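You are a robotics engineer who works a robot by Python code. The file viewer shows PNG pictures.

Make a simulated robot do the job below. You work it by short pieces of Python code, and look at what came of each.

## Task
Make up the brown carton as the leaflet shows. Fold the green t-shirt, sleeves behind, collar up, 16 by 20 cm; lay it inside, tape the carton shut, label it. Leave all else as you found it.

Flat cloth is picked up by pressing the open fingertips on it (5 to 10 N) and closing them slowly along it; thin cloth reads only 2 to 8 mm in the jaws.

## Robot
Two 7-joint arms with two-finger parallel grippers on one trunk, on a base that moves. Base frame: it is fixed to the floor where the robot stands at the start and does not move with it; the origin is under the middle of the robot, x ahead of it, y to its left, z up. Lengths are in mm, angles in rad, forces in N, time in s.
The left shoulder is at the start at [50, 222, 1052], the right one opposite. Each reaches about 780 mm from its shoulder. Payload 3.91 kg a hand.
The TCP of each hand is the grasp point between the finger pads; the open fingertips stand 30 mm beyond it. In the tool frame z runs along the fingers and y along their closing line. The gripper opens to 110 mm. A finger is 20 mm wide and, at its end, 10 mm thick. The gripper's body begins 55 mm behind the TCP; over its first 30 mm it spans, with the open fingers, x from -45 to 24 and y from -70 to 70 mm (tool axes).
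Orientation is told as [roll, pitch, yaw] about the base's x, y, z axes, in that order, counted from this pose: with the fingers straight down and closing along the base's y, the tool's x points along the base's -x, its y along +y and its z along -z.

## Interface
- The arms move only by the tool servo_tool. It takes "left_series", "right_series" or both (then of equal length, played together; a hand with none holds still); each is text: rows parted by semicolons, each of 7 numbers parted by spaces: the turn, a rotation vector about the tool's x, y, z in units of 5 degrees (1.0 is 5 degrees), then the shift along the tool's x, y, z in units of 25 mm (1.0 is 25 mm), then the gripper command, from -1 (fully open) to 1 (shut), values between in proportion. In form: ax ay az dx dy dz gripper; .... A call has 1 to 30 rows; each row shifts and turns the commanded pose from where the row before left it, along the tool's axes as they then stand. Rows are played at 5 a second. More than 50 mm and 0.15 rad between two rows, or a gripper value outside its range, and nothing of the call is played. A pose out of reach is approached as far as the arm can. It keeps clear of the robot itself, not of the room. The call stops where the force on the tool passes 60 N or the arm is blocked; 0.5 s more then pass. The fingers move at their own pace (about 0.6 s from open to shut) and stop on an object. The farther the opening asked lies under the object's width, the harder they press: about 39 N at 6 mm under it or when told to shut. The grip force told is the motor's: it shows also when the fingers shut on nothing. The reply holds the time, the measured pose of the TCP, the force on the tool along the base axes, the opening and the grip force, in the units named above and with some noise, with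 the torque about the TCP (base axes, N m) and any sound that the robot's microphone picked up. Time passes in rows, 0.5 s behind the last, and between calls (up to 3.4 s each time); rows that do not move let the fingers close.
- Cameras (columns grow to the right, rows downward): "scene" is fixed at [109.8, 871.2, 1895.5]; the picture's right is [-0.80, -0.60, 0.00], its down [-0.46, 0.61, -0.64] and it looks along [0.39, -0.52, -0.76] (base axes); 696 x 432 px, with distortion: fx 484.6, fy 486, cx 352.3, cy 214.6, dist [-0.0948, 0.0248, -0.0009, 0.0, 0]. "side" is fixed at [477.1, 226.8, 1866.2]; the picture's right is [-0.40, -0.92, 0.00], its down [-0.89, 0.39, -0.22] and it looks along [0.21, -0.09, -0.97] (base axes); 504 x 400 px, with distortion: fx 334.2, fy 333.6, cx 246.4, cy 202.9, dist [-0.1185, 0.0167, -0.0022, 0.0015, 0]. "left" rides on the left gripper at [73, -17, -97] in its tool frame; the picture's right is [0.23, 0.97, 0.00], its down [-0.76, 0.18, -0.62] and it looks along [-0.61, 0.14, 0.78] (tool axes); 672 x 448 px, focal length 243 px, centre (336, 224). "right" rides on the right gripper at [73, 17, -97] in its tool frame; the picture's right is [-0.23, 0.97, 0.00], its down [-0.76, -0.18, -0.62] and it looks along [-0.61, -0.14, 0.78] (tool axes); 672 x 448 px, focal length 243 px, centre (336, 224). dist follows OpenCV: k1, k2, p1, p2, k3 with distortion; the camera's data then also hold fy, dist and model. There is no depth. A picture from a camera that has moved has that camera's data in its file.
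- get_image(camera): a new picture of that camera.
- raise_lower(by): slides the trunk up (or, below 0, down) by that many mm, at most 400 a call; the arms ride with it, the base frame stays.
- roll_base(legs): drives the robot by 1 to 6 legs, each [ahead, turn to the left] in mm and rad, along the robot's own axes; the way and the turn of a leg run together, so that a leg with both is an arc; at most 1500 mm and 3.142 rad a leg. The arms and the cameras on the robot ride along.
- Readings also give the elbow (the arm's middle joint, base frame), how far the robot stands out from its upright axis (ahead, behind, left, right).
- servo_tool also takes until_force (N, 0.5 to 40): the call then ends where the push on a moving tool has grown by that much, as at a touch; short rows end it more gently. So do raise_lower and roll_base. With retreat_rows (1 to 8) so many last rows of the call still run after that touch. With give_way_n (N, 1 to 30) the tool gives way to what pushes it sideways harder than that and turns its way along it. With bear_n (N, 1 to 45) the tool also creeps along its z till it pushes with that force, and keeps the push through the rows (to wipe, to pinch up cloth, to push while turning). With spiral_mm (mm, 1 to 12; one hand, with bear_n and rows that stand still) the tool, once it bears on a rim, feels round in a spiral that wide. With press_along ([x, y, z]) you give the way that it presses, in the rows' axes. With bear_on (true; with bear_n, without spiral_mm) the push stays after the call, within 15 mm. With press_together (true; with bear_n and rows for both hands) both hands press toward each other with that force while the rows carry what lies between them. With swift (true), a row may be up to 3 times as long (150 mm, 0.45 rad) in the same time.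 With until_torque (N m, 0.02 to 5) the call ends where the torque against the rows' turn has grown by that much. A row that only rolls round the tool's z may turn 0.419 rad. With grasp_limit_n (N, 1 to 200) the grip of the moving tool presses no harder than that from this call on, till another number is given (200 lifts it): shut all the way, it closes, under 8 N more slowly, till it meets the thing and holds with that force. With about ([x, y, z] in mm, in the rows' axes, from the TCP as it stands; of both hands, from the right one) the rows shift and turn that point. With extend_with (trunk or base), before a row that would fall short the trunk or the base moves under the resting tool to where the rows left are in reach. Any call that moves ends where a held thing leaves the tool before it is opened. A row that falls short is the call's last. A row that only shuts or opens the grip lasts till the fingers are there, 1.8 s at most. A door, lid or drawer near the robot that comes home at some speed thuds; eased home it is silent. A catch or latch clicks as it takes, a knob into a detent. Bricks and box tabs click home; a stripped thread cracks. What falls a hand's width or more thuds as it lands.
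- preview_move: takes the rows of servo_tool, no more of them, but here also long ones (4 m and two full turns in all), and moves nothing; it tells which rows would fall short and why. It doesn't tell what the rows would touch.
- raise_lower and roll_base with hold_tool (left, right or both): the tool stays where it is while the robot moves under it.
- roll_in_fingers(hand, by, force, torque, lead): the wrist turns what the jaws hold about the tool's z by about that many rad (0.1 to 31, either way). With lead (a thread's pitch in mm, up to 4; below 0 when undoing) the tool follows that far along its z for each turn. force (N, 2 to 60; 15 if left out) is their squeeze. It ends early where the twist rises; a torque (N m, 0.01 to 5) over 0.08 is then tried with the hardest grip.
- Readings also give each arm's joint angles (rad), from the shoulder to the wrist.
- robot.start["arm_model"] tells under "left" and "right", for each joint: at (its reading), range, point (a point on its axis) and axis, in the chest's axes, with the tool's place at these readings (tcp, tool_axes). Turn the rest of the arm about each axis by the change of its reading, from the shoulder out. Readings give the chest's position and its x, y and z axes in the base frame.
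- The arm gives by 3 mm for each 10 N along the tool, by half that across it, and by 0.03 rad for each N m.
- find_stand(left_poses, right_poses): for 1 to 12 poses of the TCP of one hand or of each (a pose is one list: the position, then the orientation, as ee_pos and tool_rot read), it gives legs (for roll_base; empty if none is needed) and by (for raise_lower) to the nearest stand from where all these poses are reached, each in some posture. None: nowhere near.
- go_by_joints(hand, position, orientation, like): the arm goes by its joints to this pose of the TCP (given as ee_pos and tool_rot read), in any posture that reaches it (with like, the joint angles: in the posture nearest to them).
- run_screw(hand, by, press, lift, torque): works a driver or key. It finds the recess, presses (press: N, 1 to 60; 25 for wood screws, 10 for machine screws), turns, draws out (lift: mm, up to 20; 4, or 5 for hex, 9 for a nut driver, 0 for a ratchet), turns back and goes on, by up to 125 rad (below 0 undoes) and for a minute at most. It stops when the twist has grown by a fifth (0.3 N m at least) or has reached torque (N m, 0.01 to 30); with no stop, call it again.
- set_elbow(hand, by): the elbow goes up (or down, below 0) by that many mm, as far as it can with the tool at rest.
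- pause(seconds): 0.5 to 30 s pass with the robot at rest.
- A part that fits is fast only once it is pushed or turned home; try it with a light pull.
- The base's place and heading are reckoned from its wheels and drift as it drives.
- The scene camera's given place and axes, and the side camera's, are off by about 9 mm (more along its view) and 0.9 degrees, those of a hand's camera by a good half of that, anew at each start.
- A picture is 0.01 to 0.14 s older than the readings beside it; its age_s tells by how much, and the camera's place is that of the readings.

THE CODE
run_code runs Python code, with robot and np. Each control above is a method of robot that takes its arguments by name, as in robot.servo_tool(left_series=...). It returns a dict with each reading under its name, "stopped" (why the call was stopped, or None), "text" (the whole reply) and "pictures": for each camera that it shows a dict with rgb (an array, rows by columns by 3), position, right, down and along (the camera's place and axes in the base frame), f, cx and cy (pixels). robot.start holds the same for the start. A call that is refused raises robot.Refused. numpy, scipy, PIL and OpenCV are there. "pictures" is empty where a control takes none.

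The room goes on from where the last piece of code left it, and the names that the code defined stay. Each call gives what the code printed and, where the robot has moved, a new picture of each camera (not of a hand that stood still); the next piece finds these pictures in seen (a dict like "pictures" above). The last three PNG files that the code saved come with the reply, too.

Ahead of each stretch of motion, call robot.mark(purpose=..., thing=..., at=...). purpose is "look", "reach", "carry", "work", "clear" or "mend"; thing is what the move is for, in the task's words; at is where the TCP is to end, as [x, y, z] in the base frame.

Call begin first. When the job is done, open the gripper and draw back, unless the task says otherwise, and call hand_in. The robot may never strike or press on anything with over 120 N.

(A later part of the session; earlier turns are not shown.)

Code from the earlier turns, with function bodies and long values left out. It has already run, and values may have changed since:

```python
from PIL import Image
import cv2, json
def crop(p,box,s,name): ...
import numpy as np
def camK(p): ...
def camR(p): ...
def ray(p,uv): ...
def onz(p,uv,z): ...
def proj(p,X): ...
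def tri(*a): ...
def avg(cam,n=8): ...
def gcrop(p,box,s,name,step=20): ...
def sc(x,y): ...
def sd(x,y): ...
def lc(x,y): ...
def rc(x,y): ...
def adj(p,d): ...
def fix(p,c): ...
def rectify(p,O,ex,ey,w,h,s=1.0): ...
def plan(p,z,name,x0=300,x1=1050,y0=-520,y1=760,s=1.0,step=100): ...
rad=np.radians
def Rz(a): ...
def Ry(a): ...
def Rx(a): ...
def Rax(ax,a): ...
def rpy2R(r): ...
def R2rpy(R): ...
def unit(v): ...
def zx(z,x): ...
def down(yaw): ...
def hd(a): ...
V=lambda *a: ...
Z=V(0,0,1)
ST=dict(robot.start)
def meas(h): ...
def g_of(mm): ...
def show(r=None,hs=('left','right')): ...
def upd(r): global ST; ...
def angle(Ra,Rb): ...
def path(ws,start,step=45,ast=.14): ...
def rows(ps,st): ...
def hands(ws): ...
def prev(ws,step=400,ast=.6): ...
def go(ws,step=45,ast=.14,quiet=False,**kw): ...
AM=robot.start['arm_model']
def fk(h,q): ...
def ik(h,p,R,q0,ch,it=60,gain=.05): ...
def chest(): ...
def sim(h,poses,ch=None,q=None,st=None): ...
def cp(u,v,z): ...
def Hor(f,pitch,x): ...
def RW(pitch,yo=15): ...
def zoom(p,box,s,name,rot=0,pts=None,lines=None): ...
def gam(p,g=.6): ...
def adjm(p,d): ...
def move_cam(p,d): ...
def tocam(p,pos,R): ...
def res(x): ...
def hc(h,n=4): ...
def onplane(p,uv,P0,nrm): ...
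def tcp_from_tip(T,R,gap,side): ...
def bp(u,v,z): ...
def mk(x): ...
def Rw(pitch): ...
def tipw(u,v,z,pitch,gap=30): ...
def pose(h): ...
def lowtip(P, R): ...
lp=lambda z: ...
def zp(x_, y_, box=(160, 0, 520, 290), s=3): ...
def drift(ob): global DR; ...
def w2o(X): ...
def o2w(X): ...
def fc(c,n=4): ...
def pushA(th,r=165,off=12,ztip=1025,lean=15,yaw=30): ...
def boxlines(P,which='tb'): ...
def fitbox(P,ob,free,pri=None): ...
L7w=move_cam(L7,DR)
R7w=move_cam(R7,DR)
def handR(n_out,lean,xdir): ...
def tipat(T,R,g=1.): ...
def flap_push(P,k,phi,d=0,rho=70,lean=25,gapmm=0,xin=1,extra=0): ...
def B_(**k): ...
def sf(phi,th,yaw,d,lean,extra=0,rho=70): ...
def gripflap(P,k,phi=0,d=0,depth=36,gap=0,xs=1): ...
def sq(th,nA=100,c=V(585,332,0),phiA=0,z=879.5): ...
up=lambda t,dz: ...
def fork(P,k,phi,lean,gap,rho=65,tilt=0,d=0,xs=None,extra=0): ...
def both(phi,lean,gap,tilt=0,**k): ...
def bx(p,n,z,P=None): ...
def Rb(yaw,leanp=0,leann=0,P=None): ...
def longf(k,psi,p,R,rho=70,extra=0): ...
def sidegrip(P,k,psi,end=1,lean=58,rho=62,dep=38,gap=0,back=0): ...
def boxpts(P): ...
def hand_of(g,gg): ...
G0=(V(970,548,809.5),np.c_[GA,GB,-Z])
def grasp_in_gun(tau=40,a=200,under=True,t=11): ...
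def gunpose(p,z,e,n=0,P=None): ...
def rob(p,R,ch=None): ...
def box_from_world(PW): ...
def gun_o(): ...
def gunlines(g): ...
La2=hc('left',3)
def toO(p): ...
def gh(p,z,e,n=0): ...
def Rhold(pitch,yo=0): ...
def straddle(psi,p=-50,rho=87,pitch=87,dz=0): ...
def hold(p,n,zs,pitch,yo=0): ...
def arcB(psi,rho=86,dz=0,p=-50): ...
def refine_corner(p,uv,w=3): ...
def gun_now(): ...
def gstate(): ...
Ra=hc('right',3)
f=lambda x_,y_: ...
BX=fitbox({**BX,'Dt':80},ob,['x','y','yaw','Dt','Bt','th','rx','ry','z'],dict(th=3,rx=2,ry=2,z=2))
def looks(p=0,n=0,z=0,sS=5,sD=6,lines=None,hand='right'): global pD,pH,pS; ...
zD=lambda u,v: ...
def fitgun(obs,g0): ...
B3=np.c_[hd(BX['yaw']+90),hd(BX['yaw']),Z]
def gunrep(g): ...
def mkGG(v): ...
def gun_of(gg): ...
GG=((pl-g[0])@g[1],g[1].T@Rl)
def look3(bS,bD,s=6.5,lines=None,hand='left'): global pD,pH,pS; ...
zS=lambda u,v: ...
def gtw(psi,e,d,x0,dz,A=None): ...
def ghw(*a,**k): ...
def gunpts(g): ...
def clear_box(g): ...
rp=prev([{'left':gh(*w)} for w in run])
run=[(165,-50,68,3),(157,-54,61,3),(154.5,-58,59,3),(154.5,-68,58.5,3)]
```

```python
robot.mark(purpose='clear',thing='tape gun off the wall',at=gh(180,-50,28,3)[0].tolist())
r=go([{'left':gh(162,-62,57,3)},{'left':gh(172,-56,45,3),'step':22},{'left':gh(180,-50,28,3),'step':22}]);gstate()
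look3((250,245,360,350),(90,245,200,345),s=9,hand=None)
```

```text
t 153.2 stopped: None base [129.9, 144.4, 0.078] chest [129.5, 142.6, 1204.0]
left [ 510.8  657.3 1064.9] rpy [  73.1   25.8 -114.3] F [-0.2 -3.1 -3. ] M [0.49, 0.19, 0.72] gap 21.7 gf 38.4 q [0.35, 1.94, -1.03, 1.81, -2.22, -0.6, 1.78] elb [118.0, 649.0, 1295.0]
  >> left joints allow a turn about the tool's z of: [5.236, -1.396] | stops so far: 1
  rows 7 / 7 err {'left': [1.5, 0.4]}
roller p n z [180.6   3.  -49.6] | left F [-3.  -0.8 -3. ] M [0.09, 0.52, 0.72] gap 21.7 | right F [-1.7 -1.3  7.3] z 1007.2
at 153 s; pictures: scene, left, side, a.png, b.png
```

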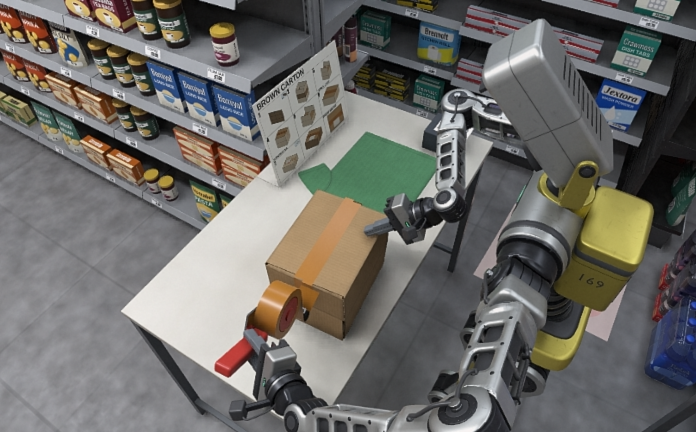

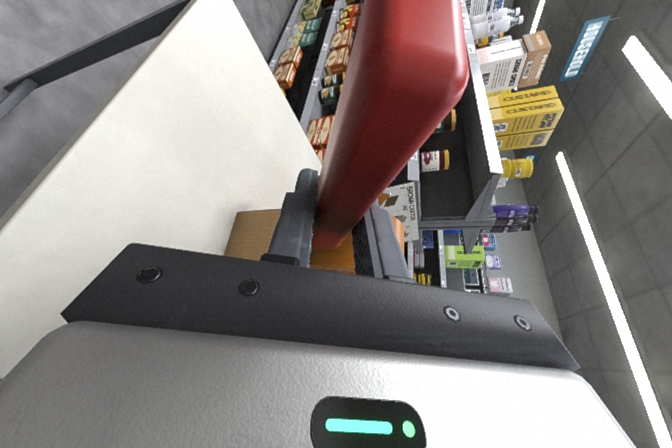

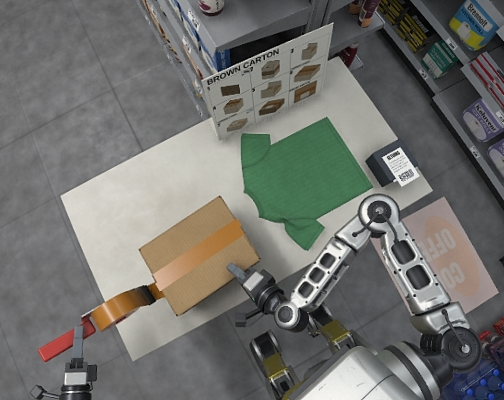

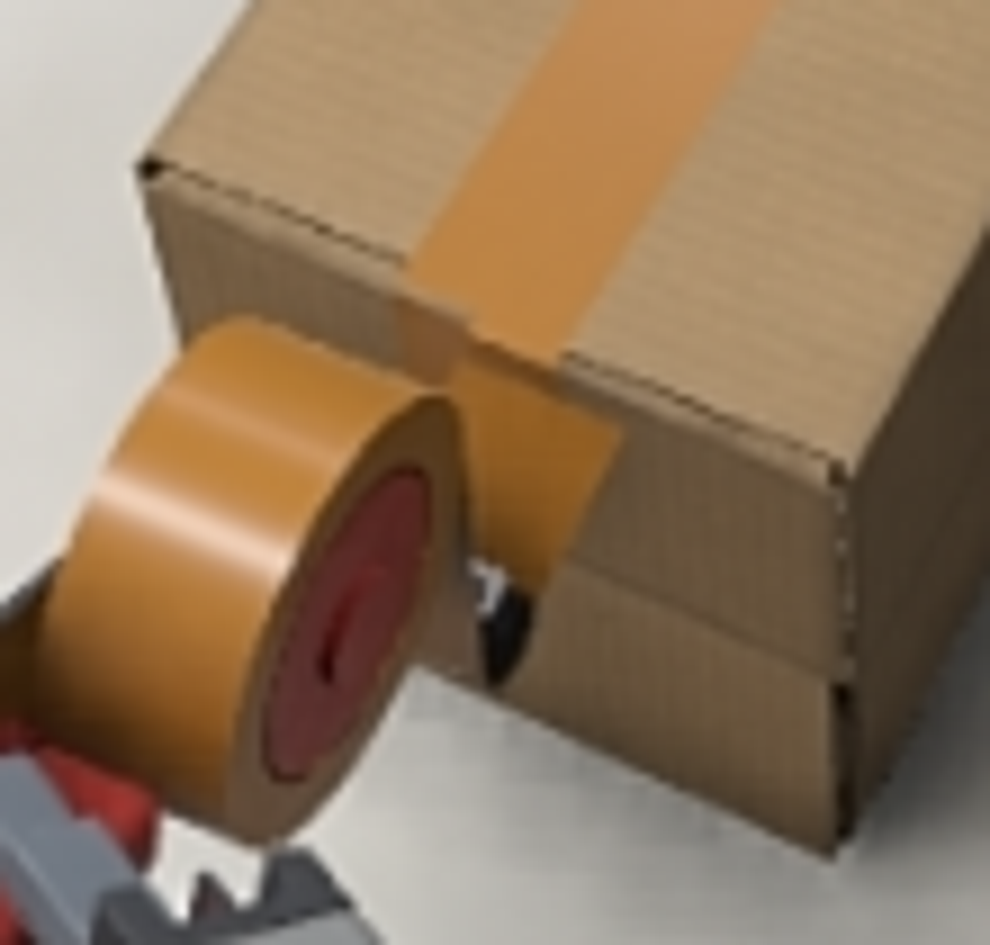

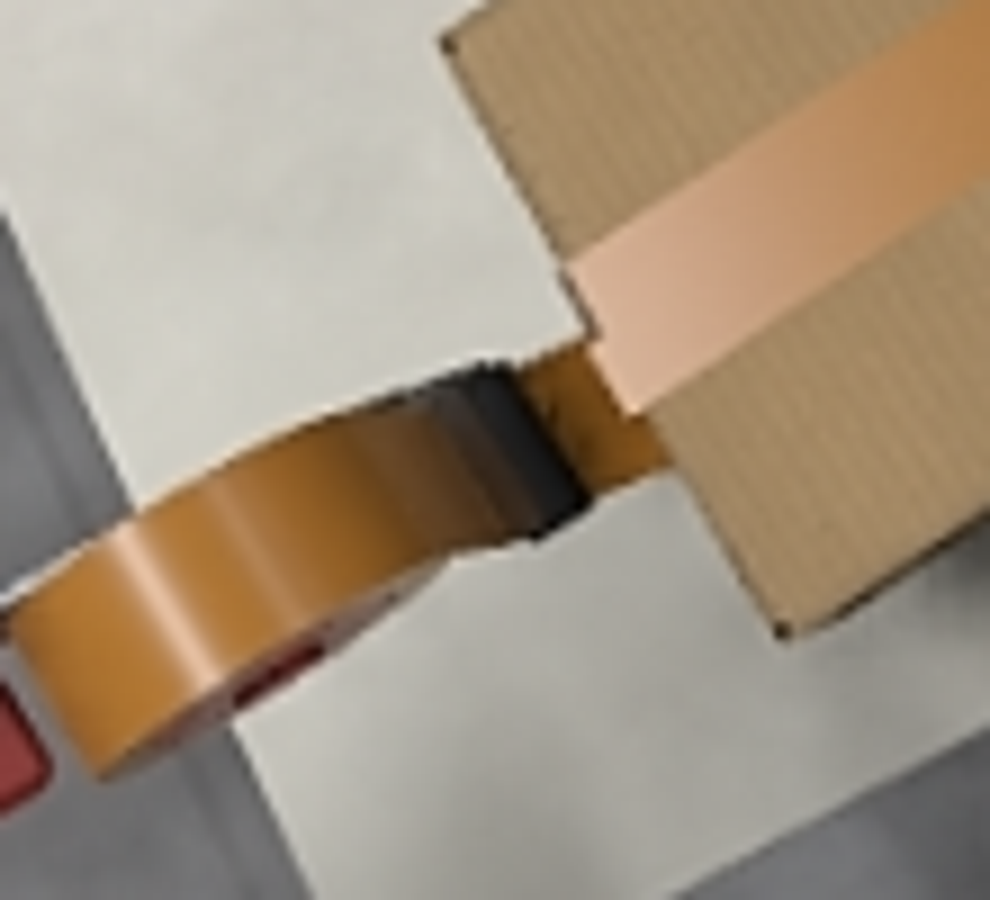

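```python
c=[]
for k,v in list(globals().items()):
    if isinstance(v,dict) and 'rgb' in v and 'position' in v:
        uv=proj(v,G0[0]+G0[1]@V(40,25,0))[0];d=np.linalg.norm(np.array(v['position'])-G0[0])
        print(k,v['rgb'].shape,np.round(v['position']),uv.round(),round(d))
    elif isinstance(v,(list,tuple)) and len(v) and isinstance(v[0],dict) and 'rgb' in v[0]: print('list',k,len(v))
    elif isinstance(v,dict) and any(isinstance(x,dict) and 'rgb' in x for x in v.values()): print('dict',k,list(v))
import os;print(os.listdir('.'))
```

```text
dict seen ['scene', 'right', 'left', 'side']
dict P ['scene', 'right', 'left', 'side']
S0 (432, 696, 3) [ 110.  871. 1896.] [191. 252.] 1423
D0 (400, 504, 3) [ 477.  227. 1866.] [113. 185.] 1209
L0 (448, 672, 3) [ 306.  254. 1116.] [377. 348.] 788
R0 (448, 672, 3) [ 328.  -23. 1079.] [655. 320.] 901
dict cams ['S', 'D', 'L', 'R', 'R1', 'R2']
S1 (432, 696, 3) [ 119.  871. 1890.] [192. 262.] 1412
D1 (400, 504, 3) [ 477.  231. 1867.] [117. 185.] 1209
R1 (448, 672, 3) [ 294.  145. 1080.] [397. 370.] 832
R2 (448, 672, 3) [315. 195. 881.] [427.  35.] 747
dict TC ['R', 'L']
dict cs ['S', 'D', 'L', 'R', 'R1', 'R2']
R1c (448, 672, 3) [ 295.  142. 1079.] [400. 371.] 832
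R2c (448, 672, 3) [315. 196. 878.] [427.  35.] 747
R3 (448, 672, 3) [328. 235. 865.] [437. -13.] 716
R3raw (448, 672, 3) [328. 234. 868.] [437. -14.] 717
R4 (448, 672, 3) [334. 236. 861.] [387.   5.] 711
Sx (432, 696, 3) [ 125.  870. 1887.] [190. 264.] 1406
Dx (400, 504, 3) [ 477.  228. 1865.] [115. 186.] 1208
L1 (448, 672, 3) [448. 271. 883.] [318. 287.] 596
R5 (448, 672, 3) [371. 254. 861.] [377.   6.] 670
R6 (448, 672, 3) [ 415.  322. 1208.] [ 917. -169.] 720
L6 (448, 672, 3) [ 282.  466. 1294.] [171. 253.] 846
S2 (432, 696, 3) [ 125.  870. 1887.] [190. 264.] 1406
D2 (400, 504, 3) [ 477.  228. 1865.] [115. 186.] 1208
L7 (448, 672, 3) [ 507.  596. 1293.] [159. 171.] 671
R7 (448, 672, 3) [ 641.  454. 1206.] [591. -16.] 523
S7 (432, 696, 3) [ 128.  876. 1887.] [192. 264.] 1406
D7 (400, 504, 3) [ 479.  234. 1865.] [117. 187.] 1205
Sa (432, 696, 3) [ 137.  876. 1887.] [192. 266.] 1401
Da (400, 504, 3) [ 481.  231. 1865.] [115. 189.] 1205
La (448, 672, 3) [ 597.   81. 1289.] [220.  90.] 766
Ra (448, 672, 3) [ 511.  296. 1086.] [357.  21.] 592
L7w (448, 672, 3) [ 504.  591. 1293.] [161. 173.] 672
R7w (448, 672, 3) [ 639.  449. 1206.] [597. -22.] 526
L6w (448, 672, 3) [ 283.  464. 1294.] [172. 253.] 845
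La2 (448, 672, 3) [ 828.  211. 1181.] [297.  30.] 521
Sw (432, 696, 3) [ 125.  870. 1887.] [190. 264.] 1406
Dw (400, 504, 3) [ 477.  228. 1865.] [115. 186.] 1208
pS (432, 696, 3) [ 137.  876. 1887.] [192. 266.] 1401
pD (400, 504, 3) [ 481.  231. 1865.] [115. 189.] 1205
pL (448, 672, 3) [ 475.  707. 1150.] [229.  33.] 622
pR (448, 672, 3) [ 420.  281. 1083.] [382.  24.] 669
pH (448, 672, 3) [ 443.  754. 1062.] [284.  92.] 620
['now.json', '.link', '.new', 'a.png', '.mark', 'c.png', '.shown', 'printed.txt', 'pics', 'b.png']
at 153 s; pictures: none, as the robot has not moved
```

```python
ims=[]
for p in (L7w,R7w,La2,Ra):
    o=G0[0]+G0[1]@V(-40,130,-20)
    im=rectify(p,o,G0[1][:,0],-G0[1][:,1],230,190,2.4).copy()
    for a in range(-40,200,20):
        for b in range(-60,131,20): cv2.drawMarker(im,(int((a+40)*2.4),int((130-b)*2.4)),(0,0,255) if (a,b)!=(0,0) else (255,0,0),0,4)
    ims.append(im)
Image.fromarray(np.vstack([np.hstack(ims[:2]),np.hstack(ims[2:])])).save('a.png')
c=proj(La2,G0[0]+G0[1]@V(50,30,0))[0].astype(int);zoom(La2,(c[0]-70,max(0,c[1]-50),c[0]+70,max(0,c[1]-50)+100),7,'b.png')
c=proj(L7w,G0[0]+G0[1]@V(70,30,0))[0].astype(int);zoom(L7w,(c[0]-60,c[1]-45,c[0]+60,c[1]+45),8,'c.png')
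```

```text
at 153 s; pictures: a.png, b.png, c.png
```

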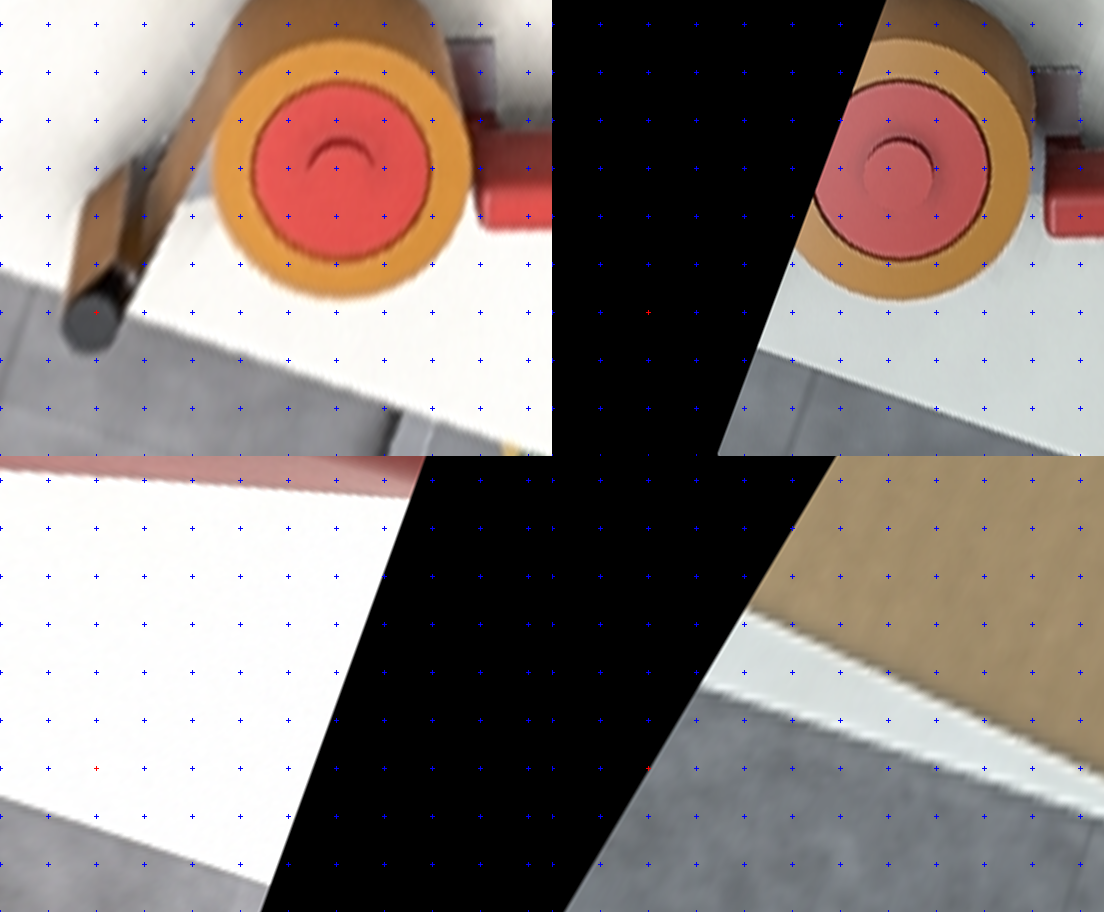

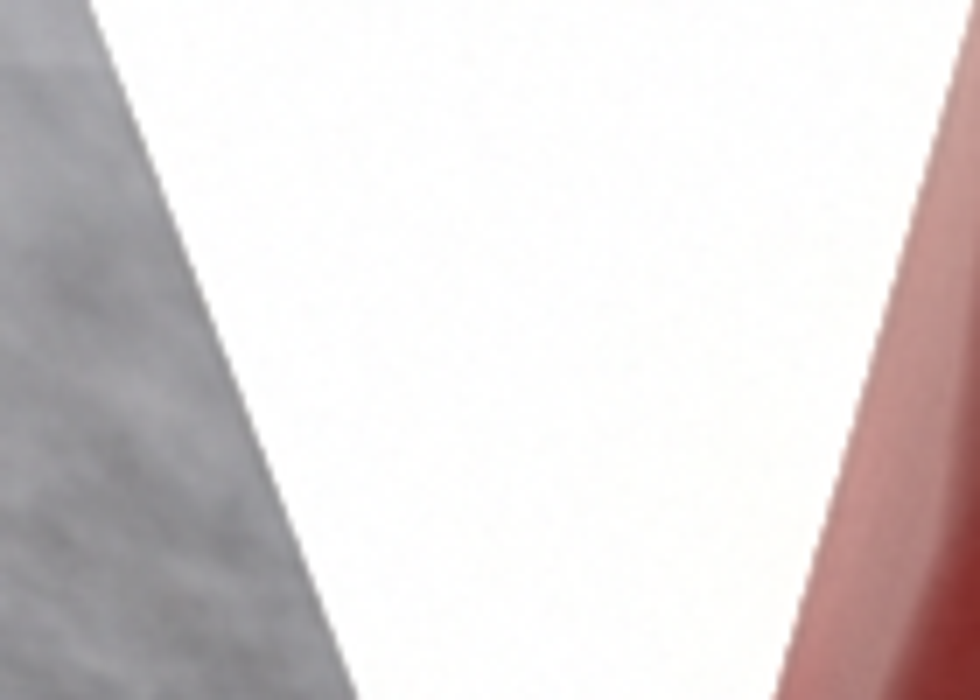

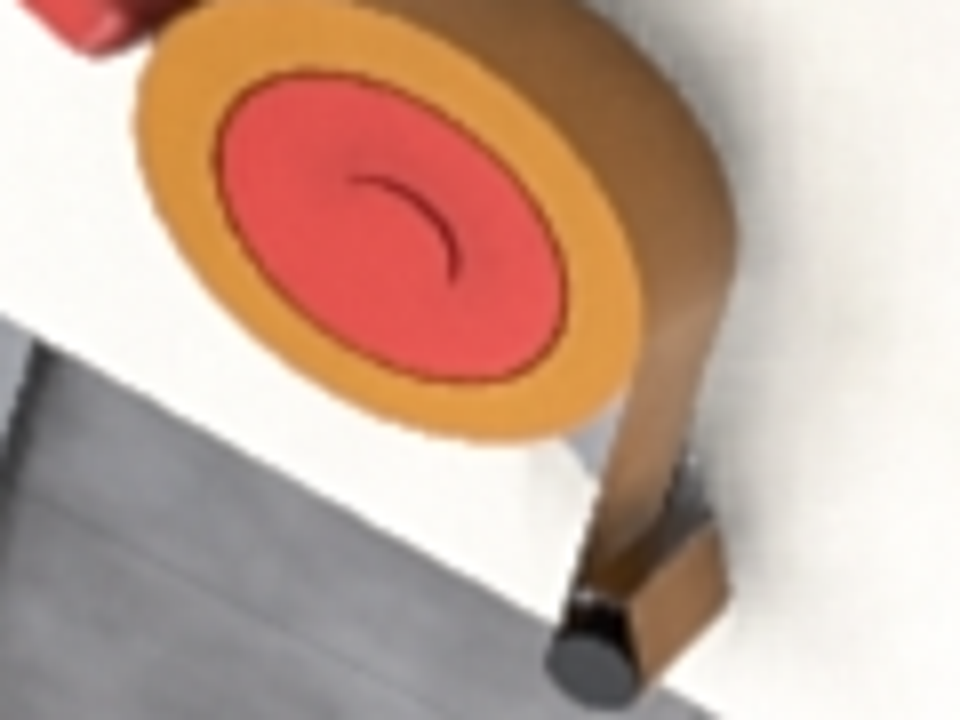

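```python
AN=bx(132,-8,-17)
def _gp():
    P=[]
    for t in(-25,0,25):
        P+=[V(101.9+53.5*np.cos(w),63.9+53.5*np.sin(w),t) for w in np.linspace(0,2*np.pi,40)]+[V(12*np.cos(w),12*np.sin(w),t) for w in np.linspace(0,2*np.pi,10)]+[V(11,29,t)]
        P+=[V(10+45*s,-6+96*s,t) for s in np.linspace(0,1,25)]
    P+=[V(a*.847-b*.531,a*.531+b*.847,31) for a in np.linspace(-10,160,30) for b in(-16,16)]
    return np.array(P)
GP=_gp()
def clear_box(g):
    q=((GP@g[1].T+g[0])-bx(0,0,0))@B3;d=np.c_[np.abs(q[:,0])-132,np.abs(q[:,1])-103,q[:,2]-3]
    return (np.linalg.norm(np.maximum(d,0),axis=1)+np.minimum(d.max(1),0)).min()
def gcut(psi,e,lean,L,rho,d,A=None):
    A=AN if A is None else A
    R=Rz(psi)@gunpose(0,0,e)[1];R=Rax(Rz(psi)@B3[:,0],lean)@R
    return (A-R@V(-10.2+L*np.cos(rad(rho)),-6.4+L*np.sin(rad(rho)),-d),R)
ch=chest();q0=np.array(ST['left_joint angles']);res=[]
for psi in (-70,-55,-40,40,55,70):
  for e in (45,55,65,75,85):
    for lean in(-20,0,20):
      for L in (60,80):
        for d in (32,38,44):
            dd=d*np.sign(psi);best=None
            for rho in range(60,15,-3):
                if clear_box(gcut(psi,e,lean,L,rho,dd))>3: best=rho
                elif best is not None: break
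            if best is not None and best<=45: res.append((psi,e,lean,L,dd,best))
print(len(res))
out=[]
for psi,e,lean,L,dd,rho in res:
    if abs(psi)==70 and abs(dd)>38: continue
    p,R=hand_of(gcut(psi,e,lean,L,rho,dd),GG);q,er,ea,el=ik('left',p,R,q0,ch,40)
    if max(er,ea)<1: out.append((abs(psi),abs(dd),rho,psi,e,lean,L,np.round(q,2).tolist()))
for o in sorted(out)[:70]: print(o)
```

```text
62
(55, np.int64(44), 39, -55, 55, 0, 60, [-0.68, 2.37, -0.26, 1.36, -2.42, -1.31, 1.6])
(55, np.int64(44), 42, 55, 65, 20, 60, [1.45, 1.28, -1.28, 2.21, -2.23, 1.77, 2.13])
(55, np.int64(44), 45, -55, 55, 0, 80, [-0.77, 2.36, -0.22, 1.3, -2.41, -1.32, 1.58])
(55, np.int64(44), 45, -55, 65, 0, 60, [-0.49, 2.4, -0.34, 1.56, -2.44, -1.15, 1.45])
(70, np.int64(38), 33, 70, 55, 0, 60, [-0.74, 2.54, 0.62, 2.43, 1.15, -1.79, 0.12])
(70, np.int64(38), 42, -70, 55, 0, 60, [-1.0, 2.45, -0.05, 0.96, -2.46, -1.62, 1.65])
(70, np.int64(38), 42, -70, 55, 0, 80, [-1.07, 2.45, -0.04, 0.93, -2.45, -1.61, 1.62])
(70, np.int64(38), 42, -70, 65, 0, 60, [-0.75, 2.44, -0.15, 1.26, -2.52, -1.42, 1.46])
(70, np.int64(38), 42, 70, 55, 0, 80, [-0.8, 2.55, 0.59, 2.47, 1.11, -1.81, 0.21])
(70, np.int64(38), 42, 70, 65, 0, 60, [2.22, 0.74, -2.24, 2.31, -1.99, 1.99, 2.92])
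(70, np.int64(38), 45, 70, 45, -20, 60, [-0.11, 0.02, -0.51, 2.49, -1.49, -1.54, -1.7])
at 153 s; pictures: none, as the robot has not moved
```

```python
tw=[(-20,34,0,61,92,-8),(-40,44,0,61,70,-29),(-58,52,0,62,52,-42),(-66,54,0,68,41,-42),(-68,52,0,88,42,-42)]
gs=[gcut(*w) for w in tw]
for g_ in gs: print((g_[0]-bx(0,0,0))@B3,round(clear_box(g_),1))
ws=[{'left':(*hand_of(g_,GG),1.),'step':30} for g_ in gs]
pp=path(ws,{'left':(*pose('left'),1.)},30,.14)['left'];print([round(clear_box((p-R@GG[1].T@GG[0],R@GG[1].T))) for p,R,_ in pp])
sim('left',[w['left'] for w in ws]);rp=prev(ws)
```

```text
[173.   -1.6 -55.3] 12.9
[171.9 -12.4 -61. ] 6.2
[176.2 -16.5 -65.2] 9.0
[173.1 -18.9 -72.7] 6.0
[173.7 -16.9 -92.8] 5.4
[21, 16, 13, 9, 6, 6, 6, 7, 9, 7, 6, 5]
left [ 562.   642.9 1074.5] q [-0.44, 2.03, -0.37, 1.47, -2.37, -0.96, 1.93] elbow [ 212.  643. 1310.] worst 0.0
left [ 589.2  604.5 1092.4] q [-0.75, 2.27, -0.24, 1.28, -2.34, -1.26, 1.8] elbow [ 286.  609. 1329.] worst 0.0
left [ 599.5  572.1 1103.5] q [-0.88, 2.38, -0.14, 1.12, -2.42, -1.46, 1.69] elbow [ 323.  588. 1325.] worst 0.0
left [ 602.8  556.  1099.1] q [-0.97, 2.42, -0.09, 1.04, -2.45, -1.55, 1.64] elbow [ 340.  580. 1314.] worst 0.0
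left [ 612.5  558.4 1075.8] q [-1.13, 2.44, -0.03, 0.88, -2.42, -1.64, 1.66] elbow [ 360.  577. 1282.] worst 0.0
5 rows: every row is in reach
at 153 s; pictures: scene, side
```

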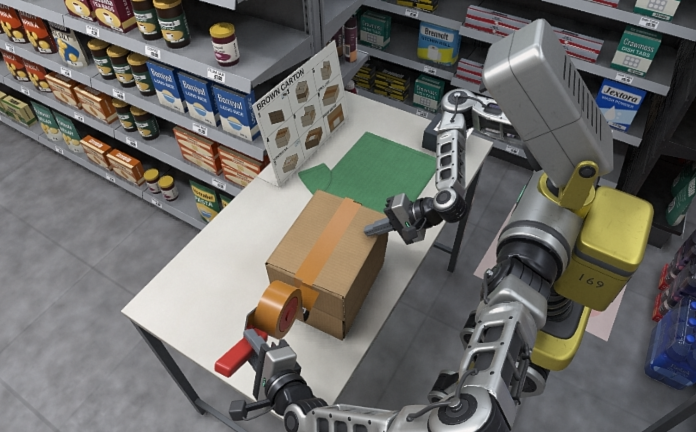

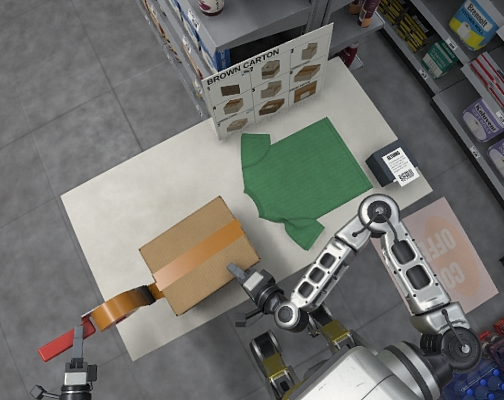

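```python
robot.mark(purpose='work',thing='cut the tape with a twist',at=ws[3]['left'][0].tolist())
r=go(ws[:4]);gstate()
look3((250,225,380,360),(90,215,210,325),s=7,hand='left')
```

```text
t 155.8 stopped: None base [129.9, 144.4, 0.078] chest [129.5, 142.6, 1204.7]
left [ 603.2  555.7 1100.5] rpy [ 52.6  45.2 167.8] F [-0.3 -0.7 -3.7] M [0.16, -0.03, 0.2] gap 21.7 gf 38.6 q [-0.97, 2.33, 0.08, 1.03, -2.61, -1.5, 1.72] elb [326.0, 597.0, 1305.0]
  >> left joints allow a turn about the tool's z of: [4.712, -1.396] | heard: snap | stops so far: 1
  rows 11 / 11 err {'left': [1.4, 0.3]}
roller p n z [171.5 -18.7 -71. ] | left F [-0.6 -0.4 -3.7] M [-0.06, 0.15, 0.2] gap 21.7 | right F [-1.9 -0.7  7.3] z 1007.2
at 156 s; pictures: scene, left, side, a.png, b.png, c.png
```

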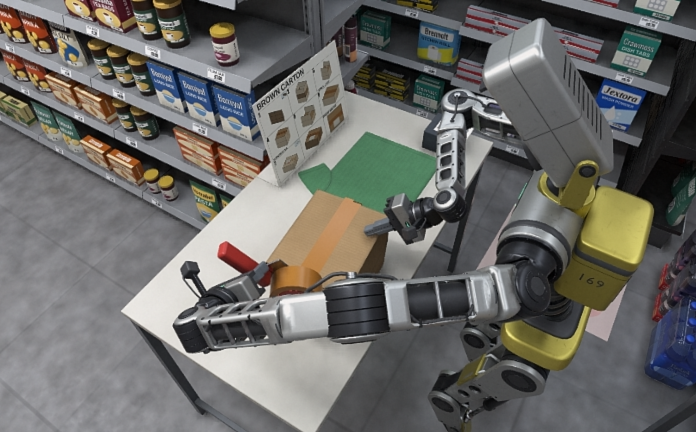

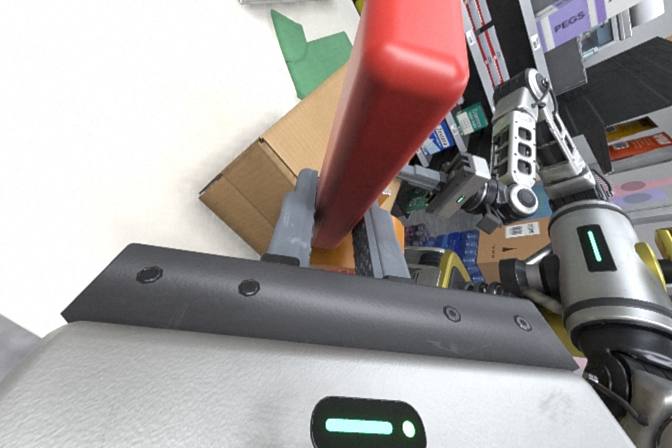

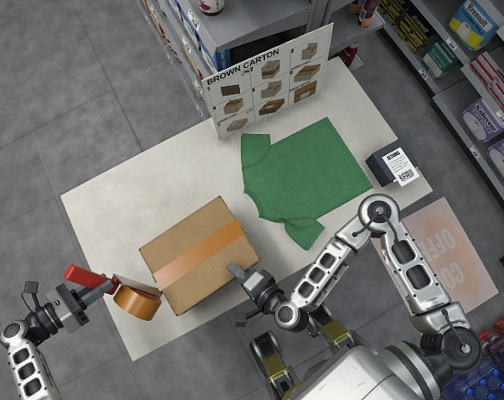

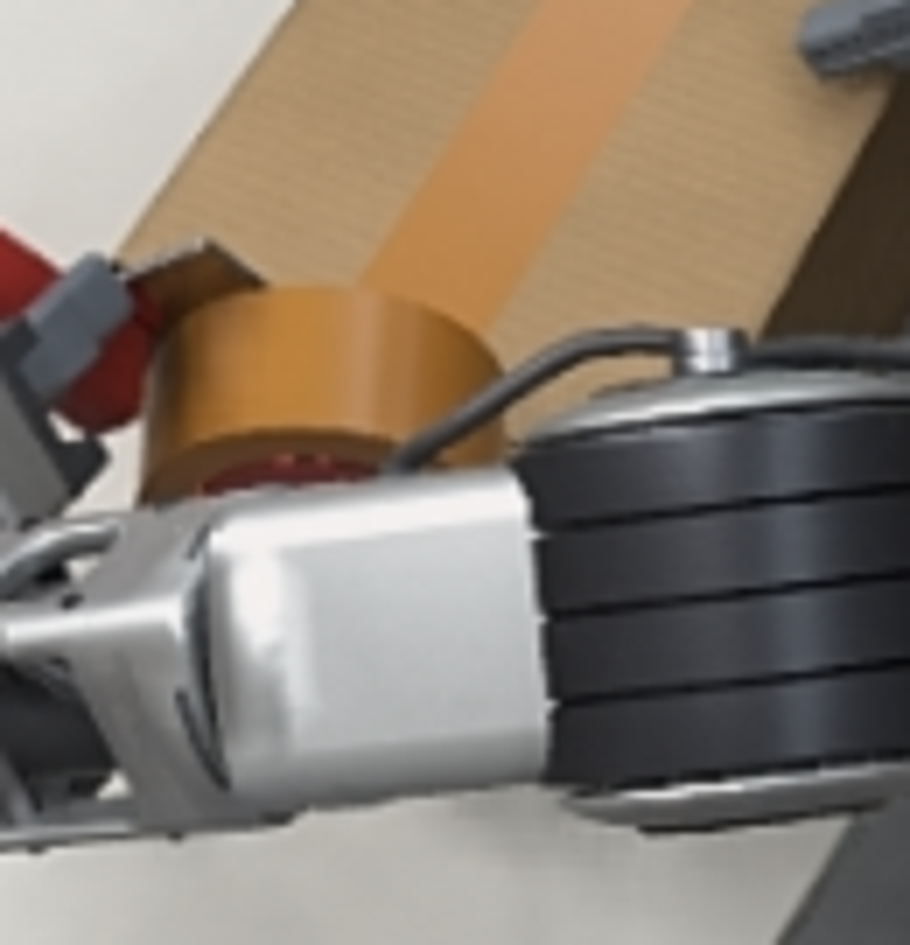

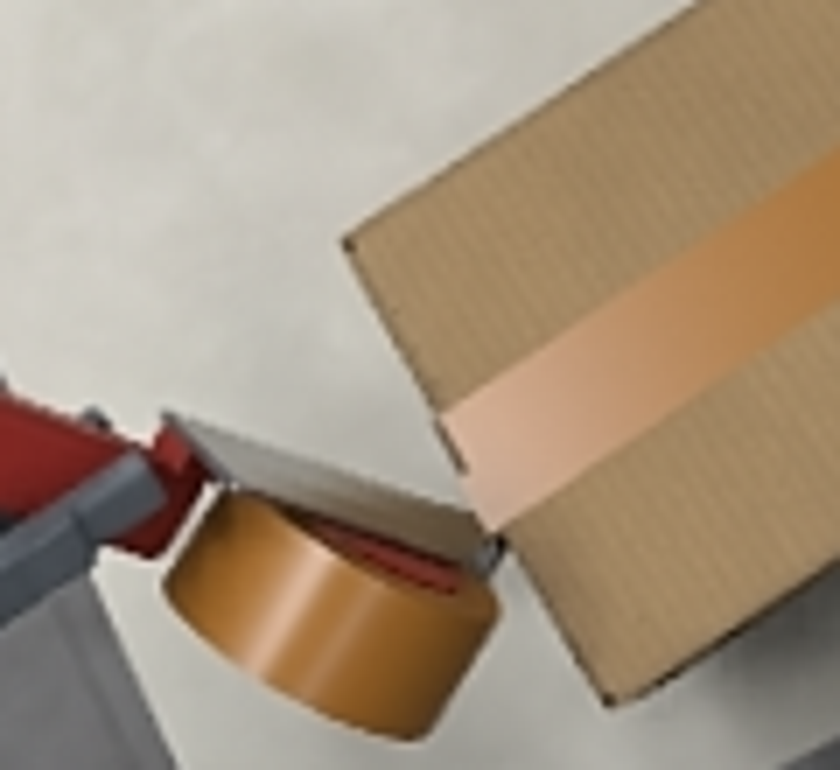

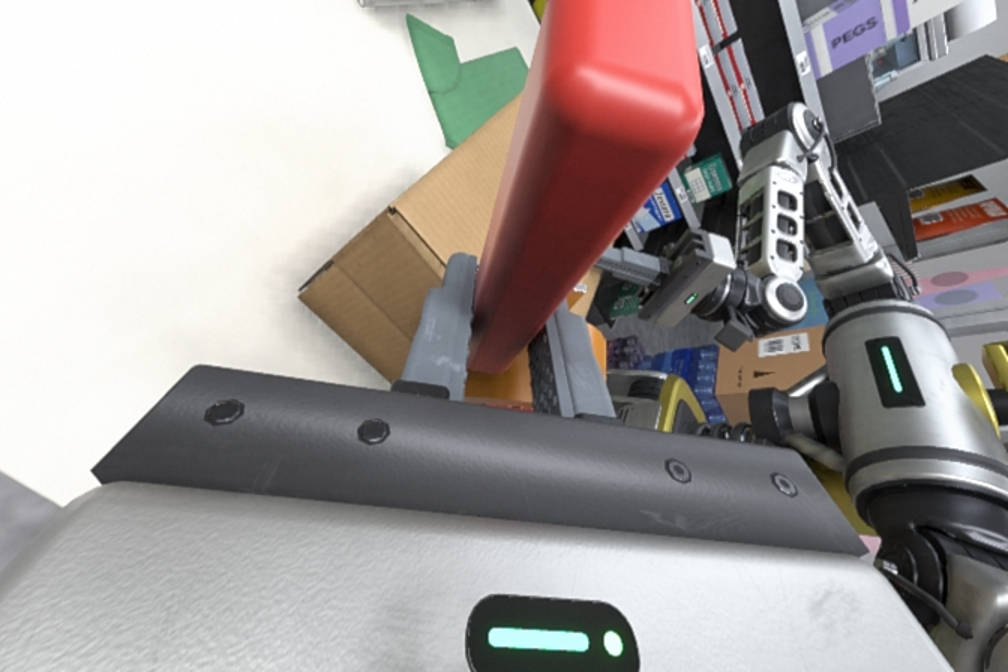

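```python
print(chest())
am=robot.start['arm_model']
for h in('left','right'): print(h,[j['range'] for j in am[h]['joints']] if 'joints' in am[h] else am[h])
```

```text
(129.5, 142.6, 1204.7, np.float64(4.469070802020421))
left {'at': [2.34136, 1.04423, -1.97327, 1.92702, -1.12905, 1.70484, -2.30628], 'range': [[-1.15192, 2.96706], [-0.40143, 2.56563], [-2.56563, 2.56563], [0.03491, 2.51327], [-2.86234, 2.86234], [-2.00713, 2.00713], [-3.00197, 3.00197]], 'point': [[50.0, 157.8, 0.0], [50.0, 222.2, 0.0], [82.2, 299.4, 31.3], [174.2, 470.3, 109.6], [248.1, 415.5, 130.4], [378.3, 271.6, 156.6], [378.3, 271.6, 101.6]], 'axis': [[0.0, -1.0, 0.0], [-0.6966, 0.0, 0.7175], [-0.3605, -0.8646, -0.35], [0.3979, 0.1969, -0.8961], [-0.6649, 0.7349, -0.1338], [0.7416, 0.6708, -0.0005], [0.0002, 0.0005, 1.0]], 'slides': [False, False, False, False, False, False, False], 'tcp': [378.3, 271.5, -33.4], 'tool_axes': [[-1.0, 0.0001, 0.0002], [0.0001, 1.0, -0.0005], [-0.0002, -0.0005, -1.0]]}
right {'at': [1.85179, 0.37978, -1.51425, 1.71234, -1.28788, 1.6893, -1.7853], 'range': [[-1.15192, 2.96706], [-0.40143, 2.56563], [-2.56563, 2.56563], [0.03491, 2.51327], [-2.86234, 2.86234], [-2.00713, 2.00713], [-3.00197, 3.00197]], 'point': [[50.0, -157.8, 0.0], [50.0, -222.2, 0.0], [129.7, -255.3, 23.0], [322.4, -314.0, 79.8], [360.4, -229.3, 96.3], [401.6, -39.3, 119.6], [401.7, -39.3, 64.6]], 'axis': [[0.0, -1.0, 0.0], [0.2773, 0.0, -0.9608], [0.8923, -0.3707, 0.2575], [-0.297, -0.0525, 0.9534], [0.2106, 0.9703, 0.1191], [-0.9772, 0.2121, 0.0001], [0.0001, 0.0008, -1.0]], 'slides': [False, False, False, False, False, False, False], 'tcp': [401.7, -39.1, -70.4], 'tool_axes': [[-1.0, -0.0007, -0.0001], [-0.0007, 1.0, 0.0008], [0.0001, 0.0008, -1.0]]}
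at 156 s; pictures: none, as the robot has not moved
```

```python
rng=np.random.default_rng(0)
def flip_pose(h,roll,zc,tilt=0,off=0,yawin=0,P=None,gap=56,n=0):
    P=P or BX;s=1 if h=='left' else -1;pv=hd(P['yaw']+90);nv=hd(P['yaw'])
    R=Rax(pv,roll)@zx(-s*pv,-Z);R=Rax(nv,s*tilt)@R
    T=V(P['x'],P['y'],zc)+s*(132+off)*pv+n*nv
    return (T-29*R[:,2],R,g_of(gap))
def track(h,poses,ch,q):
    worst=0;qs=[];cur=(*poses[0][:2],0)
    q,e,ea,el=ik(h,poses[0][0],poses[0][1],q,ch,80);worst=max(e,ea);qs.append(q);els=[el]
    if worst>1: return worst,qs,els
    for w in poses[1:]:
        for p,R,g in path([{h:(w[0],w[1],0)}],{h:cur},60,.25)[h]:
            q,e,ea,el=ik(h,p,R,q,ch,14);worst=max(worst,e,ea)
        cur=(w[0],w[1],0);qs.append(q);els.append(el)
    return worst,qs,els
for ch in [(129.5,142.6,1204,4.5),(129.5,142.6,1100,4.5),(129.5,142.6,1204,18),(129.5,142.6,1100,18),(180,160,1100,18)]:
  for sg in(1,-1):
    for h in('left','right'):
        ps=[flip_pose(h,0,916,10),flip_pose(h,sg*45,950),flip_pose(h,sg*90,945),flip_pose(h,sg*135,935),flip_pose(h,sg*180,852,10)]
        lo,hi=np.array(AM[h]['range']).T;best=None
        for k in range(8):
            q0=np.array(ST[h+'_joint angles']) if k==0 else rng.uniform(lo,hi)
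            w,qs,els=track(h,ps,ch,q0)
            if best is None or w<best[0]: best=(w,k,qs,els)
            if w<1: break
        print(ch,sg,h,round(best[0],1),best[1],np.round(best[2][0],2).tolist(),np.round(best[2][-1],2).tolist(),best[3][-1].round())
```

```text
(129.5, 142.6, 1204, 4.5) 1 left 4.9 5 [1.47, 0.29, 2.55, 1.02, 1.67, 1.99, 0.42] [1.47, 0.29, 2.55, 1.02, 1.67, 1.99, 0.42] [ 433.  485. 1160.]
(129.5, 142.6, 1204, 4.5) 1 right 0.0 0 [1.4, 0.35, -2.28, 1.01, -2.63, -1.1, -2.31] [1.21, 0.21, -2.33, 0.69, -2.58, -1.23, 0.79] [ 470. -103. 1088.]
(129.5, 142.6, 1204, 4.5) -1 left 0.0 4 [0.88, 1.02, -1.37, 1.02, -0.2, 1.39, 1.07] [0.65, 0.78, -0.92, 0.7, -0.55, 1.56, -2.08] [ 291.  577. 1035.]
(129.5, 142.6, 1204, 4.5) -1 right 0.0 2 [0.78, 0.36, -0.91, 1.01, -0.89, 1.21, 1.47] [0.76, 0.23, -0.87, 0.69, -0.93, 1.32, -1.88] [ 412. -110. 1001.]
(129.5, 142.6, 1100, 4.5) 1 left 0.0 5 [0.42, 0.78, -0.05, 1.3, 2.15, -1.64, -1.39] [0.4, 0.75, -0.14, 1.15, 2.14, -1.63, 1.56] [250. 576. 905.]
(129.5, 142.6, 1100, 4.5) 1 right 0.0 0 [1.67, 0.46, -2.29, 1.29, -2.62, -1.0, -2.19] [1.53, 0.38, -2.35, 1.15, -2.56, -1.06, 0.83] [ 485. -149. 1076.]
(129.5, 142.6, 1100, 4.5) -1 left 0.0 1 [1.06, 1.21, -1.36, 1.3, -0.21, 1.32, 1.3] [0.64, 1.03, -0.83, 1.15, -0.49, 1.41, -1.82] [252. 623. 974.]
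(129.5, 142.6, 1100, 4.5) -1 right 48.6 5 [1.82, -0.35, 2.55, 1.24, -1.32, -1.84, 2.98] [1.82, -0.35, 2.55, 1.24, -1.32, -1.84, 2.98] [ 467.   39. 1153.]
(129.5, 142.6, 1204, 18) 1 left 14.4 7 [0.77, 0.32, -0.11, 0.64, 1.65, -1.85, -1.77] [0.83, 0.33, -0.39, 0.35, 1.83, -1.78, 1.12] [ 293.  523. 1027.]
(129.5, 142.6, 1204, 18) 1 right 0.0 0 [1.4, 0.75, -2.22, 1.32, -2.68, -0.96, -2.4] [1.26, 0.61, -2.29, 1.08, -2.55, -1.08, 0.62] [ 520. -130. 1114.]
(129.5, 142.6, 1204, 18) -1 left 14.3 2 [1.05, 0.58, -1.41, 0.64, -0.34, 1.55, 1.14] [0.93, 0.42, -1.15, 0.35, -0.59, 1.67, -2.1] [ 294.  539. 1043.]
(129.5, 142.6, 1204, 18) -1 right 0.0 3 [0.87, 0.83, -1.32, 1.32, -0.32, 0.93, 1.22] [0.52, 0.57, -0.72, 1.08, -0.85, 1.17, -1.82] [ 425. -151.  987.]
(129.5, 142.6, 1100, 18) 1 left 0.0 2 [0.81, 0.55, -0.43, 1.02, 2.09, -1.68, -1.46] [0.79, 0.5, -0.48, 0.83, 2.06, -1.69, 1.48] [258. 558. 925.]
(129.5, 142.6, 1100, 18) 1 right 0.0 0 [1.71, 0.87, -2.29, 1.57, -2.72, -0.87, -2.22] [1.57, 0.78, -2.34, 1.43, -2.6, -0.94, 0.74] [ 519. -173. 1086.]
(129.5, 142.6, 1100, 18) -1 left 0.0 4 [1.15, 0.78, -1.31, 1.02, -0.38, 1.43, 1.4] [0.95, 0.64, -1.02, 0.83, -0.63, 1.54, -1.79] [256. 590. 963.]
(129.5, 142.6, 1100, 18) -1 right 0.0 7 [0.62, 0.78, -0.63, 1.57, -0.9, 1.06, 1.82] [0.45, 0.59, -0.43, 1.43, -1.1, 1.21, -1.41] [ 415. -166.  881.]
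(180, 160, 1100, 18) 1 left 9.9 4 [1.82, -0.03, 2.55, 1.35, 1.53, 1.99, 0.42] [1.82, -0.03, 2.55, 1.35, 1.53, 1.99, 0.42] [ 436.  481. 1158.]
(180, 160, 1100, 18) 1 right 0.0 0 [1.74, 1.02, -2.3, 1.8, -2.78, -0.76, -2.26] [1.59, 0.91, -2.36, 1.67, -2.63, -0.83, 0.66] [ 550. -192. 1090.]
(180, 160, 1100, 18) -1 left 0.0 6 [1.15, 0.98, -1.43, 1.35, -0.29, 1.27, 1.36] [0.75, 0.81, -0.9, 1.21, -0.65, 1.41, -1.72] [244. 630. 950.]
(180, 160, 1100, 18) -1 right 0.0 1 [0.51, 0.96, -0.67, 1.8, -0.8, 0.91, 1.78] [0.25, 0.65, -0.33, 1.67, -1.12, 1.16, -1.36] [ 424. -179.  871.]
at 156 s; pictures: none, as the robot has not moved
```

```python
def glie(tcp_xy,az,eta=0,dz=0):
    """gun lying on its plate, handle toward az; handle end raised by eta about the roller end"""
    a=hd(az);c=-Z;b=np.cross(c,a);o=V(tcp_xy[0],tcp_xy[1],0)-GG[0][0]*a-GG[0][1]*b
    R=np.c_[a*np.cos(rad(eta))+Z*np.sin(rad(eta)),b,c*np.cos(rad(eta))+a*np.sin(rad(eta))]
    return (o+(779+30.5*np.cos(rad(eta))+10*np.sin(rad(eta))+dz)*Z,R)
H=lambda g_,gr=1.:(*hand_of(g_,GG),gr)
up=lambda w,d:(w[0]+d*Z,*w[1:])
g0=gun_now()
GT=dict(xy=(712,590),az=170)
w1=H((g0[0]+40*B3[:,0]+25*Z+15*B3[:,1],Rz(20)@g0[1]))
w2=H((bx(235,110,-20),Rz(40)@Rax(B3[:,0],25)@gunpose(0,0,45)[1]))
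w3=up(H(glie(GT['xy'],GT['az'],28,12)),100)
print(w1[0],w2[0],w3[0],np.degrees([angle(w1[1],w2[1]),angle(w2[1],w3[1]),angle(w1[1],w3[1])]))
for cand in ([w1,w3],[w1,w2,w3]):
    pp=path([{'left':w} for w in cand],{'left':(*pose('left'),1.)},45,.14)['left']
    print([round(clear_box((p-R@GG[1].T@GG[0],R@GG[1].T))) for p,R,_ in pp])
    print('a elev',[round(np.degrees(np.arcsin((R@GG[1].T)[2,0]))) for p,R,_ in pp])
    sim('left',cand)
    cl=[up(flip_pose('left',0,916,10,40),100),up(flip_pose('left',0,916,10),100)]
    for sg in(1,-1):
        print('sg',sg,end=' ');prev([{'left':w} for w in cand+[up(H(glie(GT['xy'],GT['az'])),100)]+cl+[up(flip_pose('left',sg*a,945),100) for a in(60,120)]+[up(flip_pose('left',sg*180,852,10),100)]])
pr,Rr=pose('right')
for sg in(1,-1):
    print('right sg',sg,end=' ');prev([{'right':w} for w in [(pr+25*Z,Rr,1.),up(flip_pose('right',0,916,10,50),100),up(flip_pose('right',0,916,10),100)]+[up(flip_pose('right',sg*a,945),100) for a in(60,120)]+[up(flip_pose('right',sg*180,852,10),100)]])
```

```text
[ 583.1  615.  1125.5] [ 598.4  693.9 1126.9] [ 744.3  584.3 1035.9] [ 91.   95.3 178.1]
[18, 31, 46, 52, 56, 62, 70, 80, 88, 94, 97, 99, 99, 100, 101, 102, 104, 106, 110, 114, 118, 123, 128, 133, 138, 144]
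a elev [54, 54, 54, 58, 62, 67, 71, 75, 79, 83, 84, 82, 78, 74, 70, 66, 61, 57, 53, 49, 45, 41, 38, 34, 31, 28]
left [ 583.1  615.  1125.5] q [-0.67, 2.32, -0.3, 1.24, -2.39, -1.32, 1.71] elbow [ 282.  600. 1349.] worst 0.0
left [ 744.3  584.3 1035.9] q [-1.13, 2.55, -0.2, 0.41, -2.84, -1.33, -0.65] elbow [ 377.  556. 1291.] worst 194.1
sg 1 18 rows: left hand would fall short: row 3, 4, 5, 6, 7, 8, 9, 11, 13, 14, 15, 16, 17, 18 (row 3: joint 1 at its end (1 is at the shoulder); short by 25.0 mm and 0.401 rad; another posture of the arm reaches the last pose; with extend_with the robot looks for a place from which the rows are in reach)
sg -1 18 rows: left hand would fall short: row 3, 4, 5, 6, 7, 8, 9, 11, 14, 15, 16, 17, 18 (row 3: joint 1 at its end (1 is at the shoulder); short by 25.0 mm and 0.401 rad; another posture of the arm reaches the last pose; with extend_with the robot looks for a place from which the rows are in reach)
[18, 31, 46, 45, 45, 45, 47, 50, 55, 60, 64, 65, 68, 73, 79, 63, 56, 59, 71, 91, 112, 118, 126, 132, 136, 139, 144]
a elev [54, 54, 54, 52, 50, 48, 46, 45, 43, 42, 41, 41, 40, 40, 40, 37, 35, 33, 31, 29, 28, 27, 27, 27, 27, 27, 28]
left [ 583.1  615.  1125.5] q [-0.67, 2.32, -0.3, 1.24, -2.39, -1.32, 1.71] elbow [ 282.  600. 1349.] worst 0.0
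left [ 598.4  693.9 1126.9] q [-0.45, 2.55, -0.48, 1.7, -2.19, -0.17, 2.91] elbow [ 269.  552. 1414.] worst 49.3
left [ 744.3  584.3 1035.9] q [-1.08, 2.55, -0.65, 1.66, -1.84, -0.67, 2.98] elbow [ 367.  562. 1303.] worst 366.7
sg 1 18 rows: left hand would fall short: row 4, 5, 6, 7, 8, 9, 11, 13, 14, 15, 16, 17, 18 (row 4: joint 2, 7 at its end (1 is at the shoulder); short by 5.0 mm and 0.105 rad; another posture of the arm reaches the last pose; with extend_with the robot looks for a place from which the rows are in reach)
sg -1 18 rows: left hand would fall short: row 4, 5, 6, 7, 8, 9, 11, 14, 15, 16, 17, 18 (row 4: joint 2, 7 at its end (1 is at the shoulder); short by 5.0 mm and 0.105 rad; another posture of the arm reaches the last pose; with extend_with the robot looks for a place from which the rows are in reach)
right sg 1 13 rows: right hand would fall short: row 2, 3, 4, 5, 6, 7, 8, 9, 10, 11, 12, 13 (row 2: joint 5 at its end (1 is at the shoulder); short by 11.0 mm and 0.157 rad; another posture of the arm reaches the last pose; with extend_with the robot looks for a place from which the rows are in reach)
right sg -1 13 rows: right hand would fall short: row 2, 3, 4, 5, 6, 7, 8, 9, 10 (row 2: joint 5 at its end (1 is at the shoulder); short by 11.0 mm and 0.157 rad; another posture of the arm reaches the last pose; with extend_with the robot looks for a place from which the rows are in reach)
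at 156 s; pictures: scene, side
```

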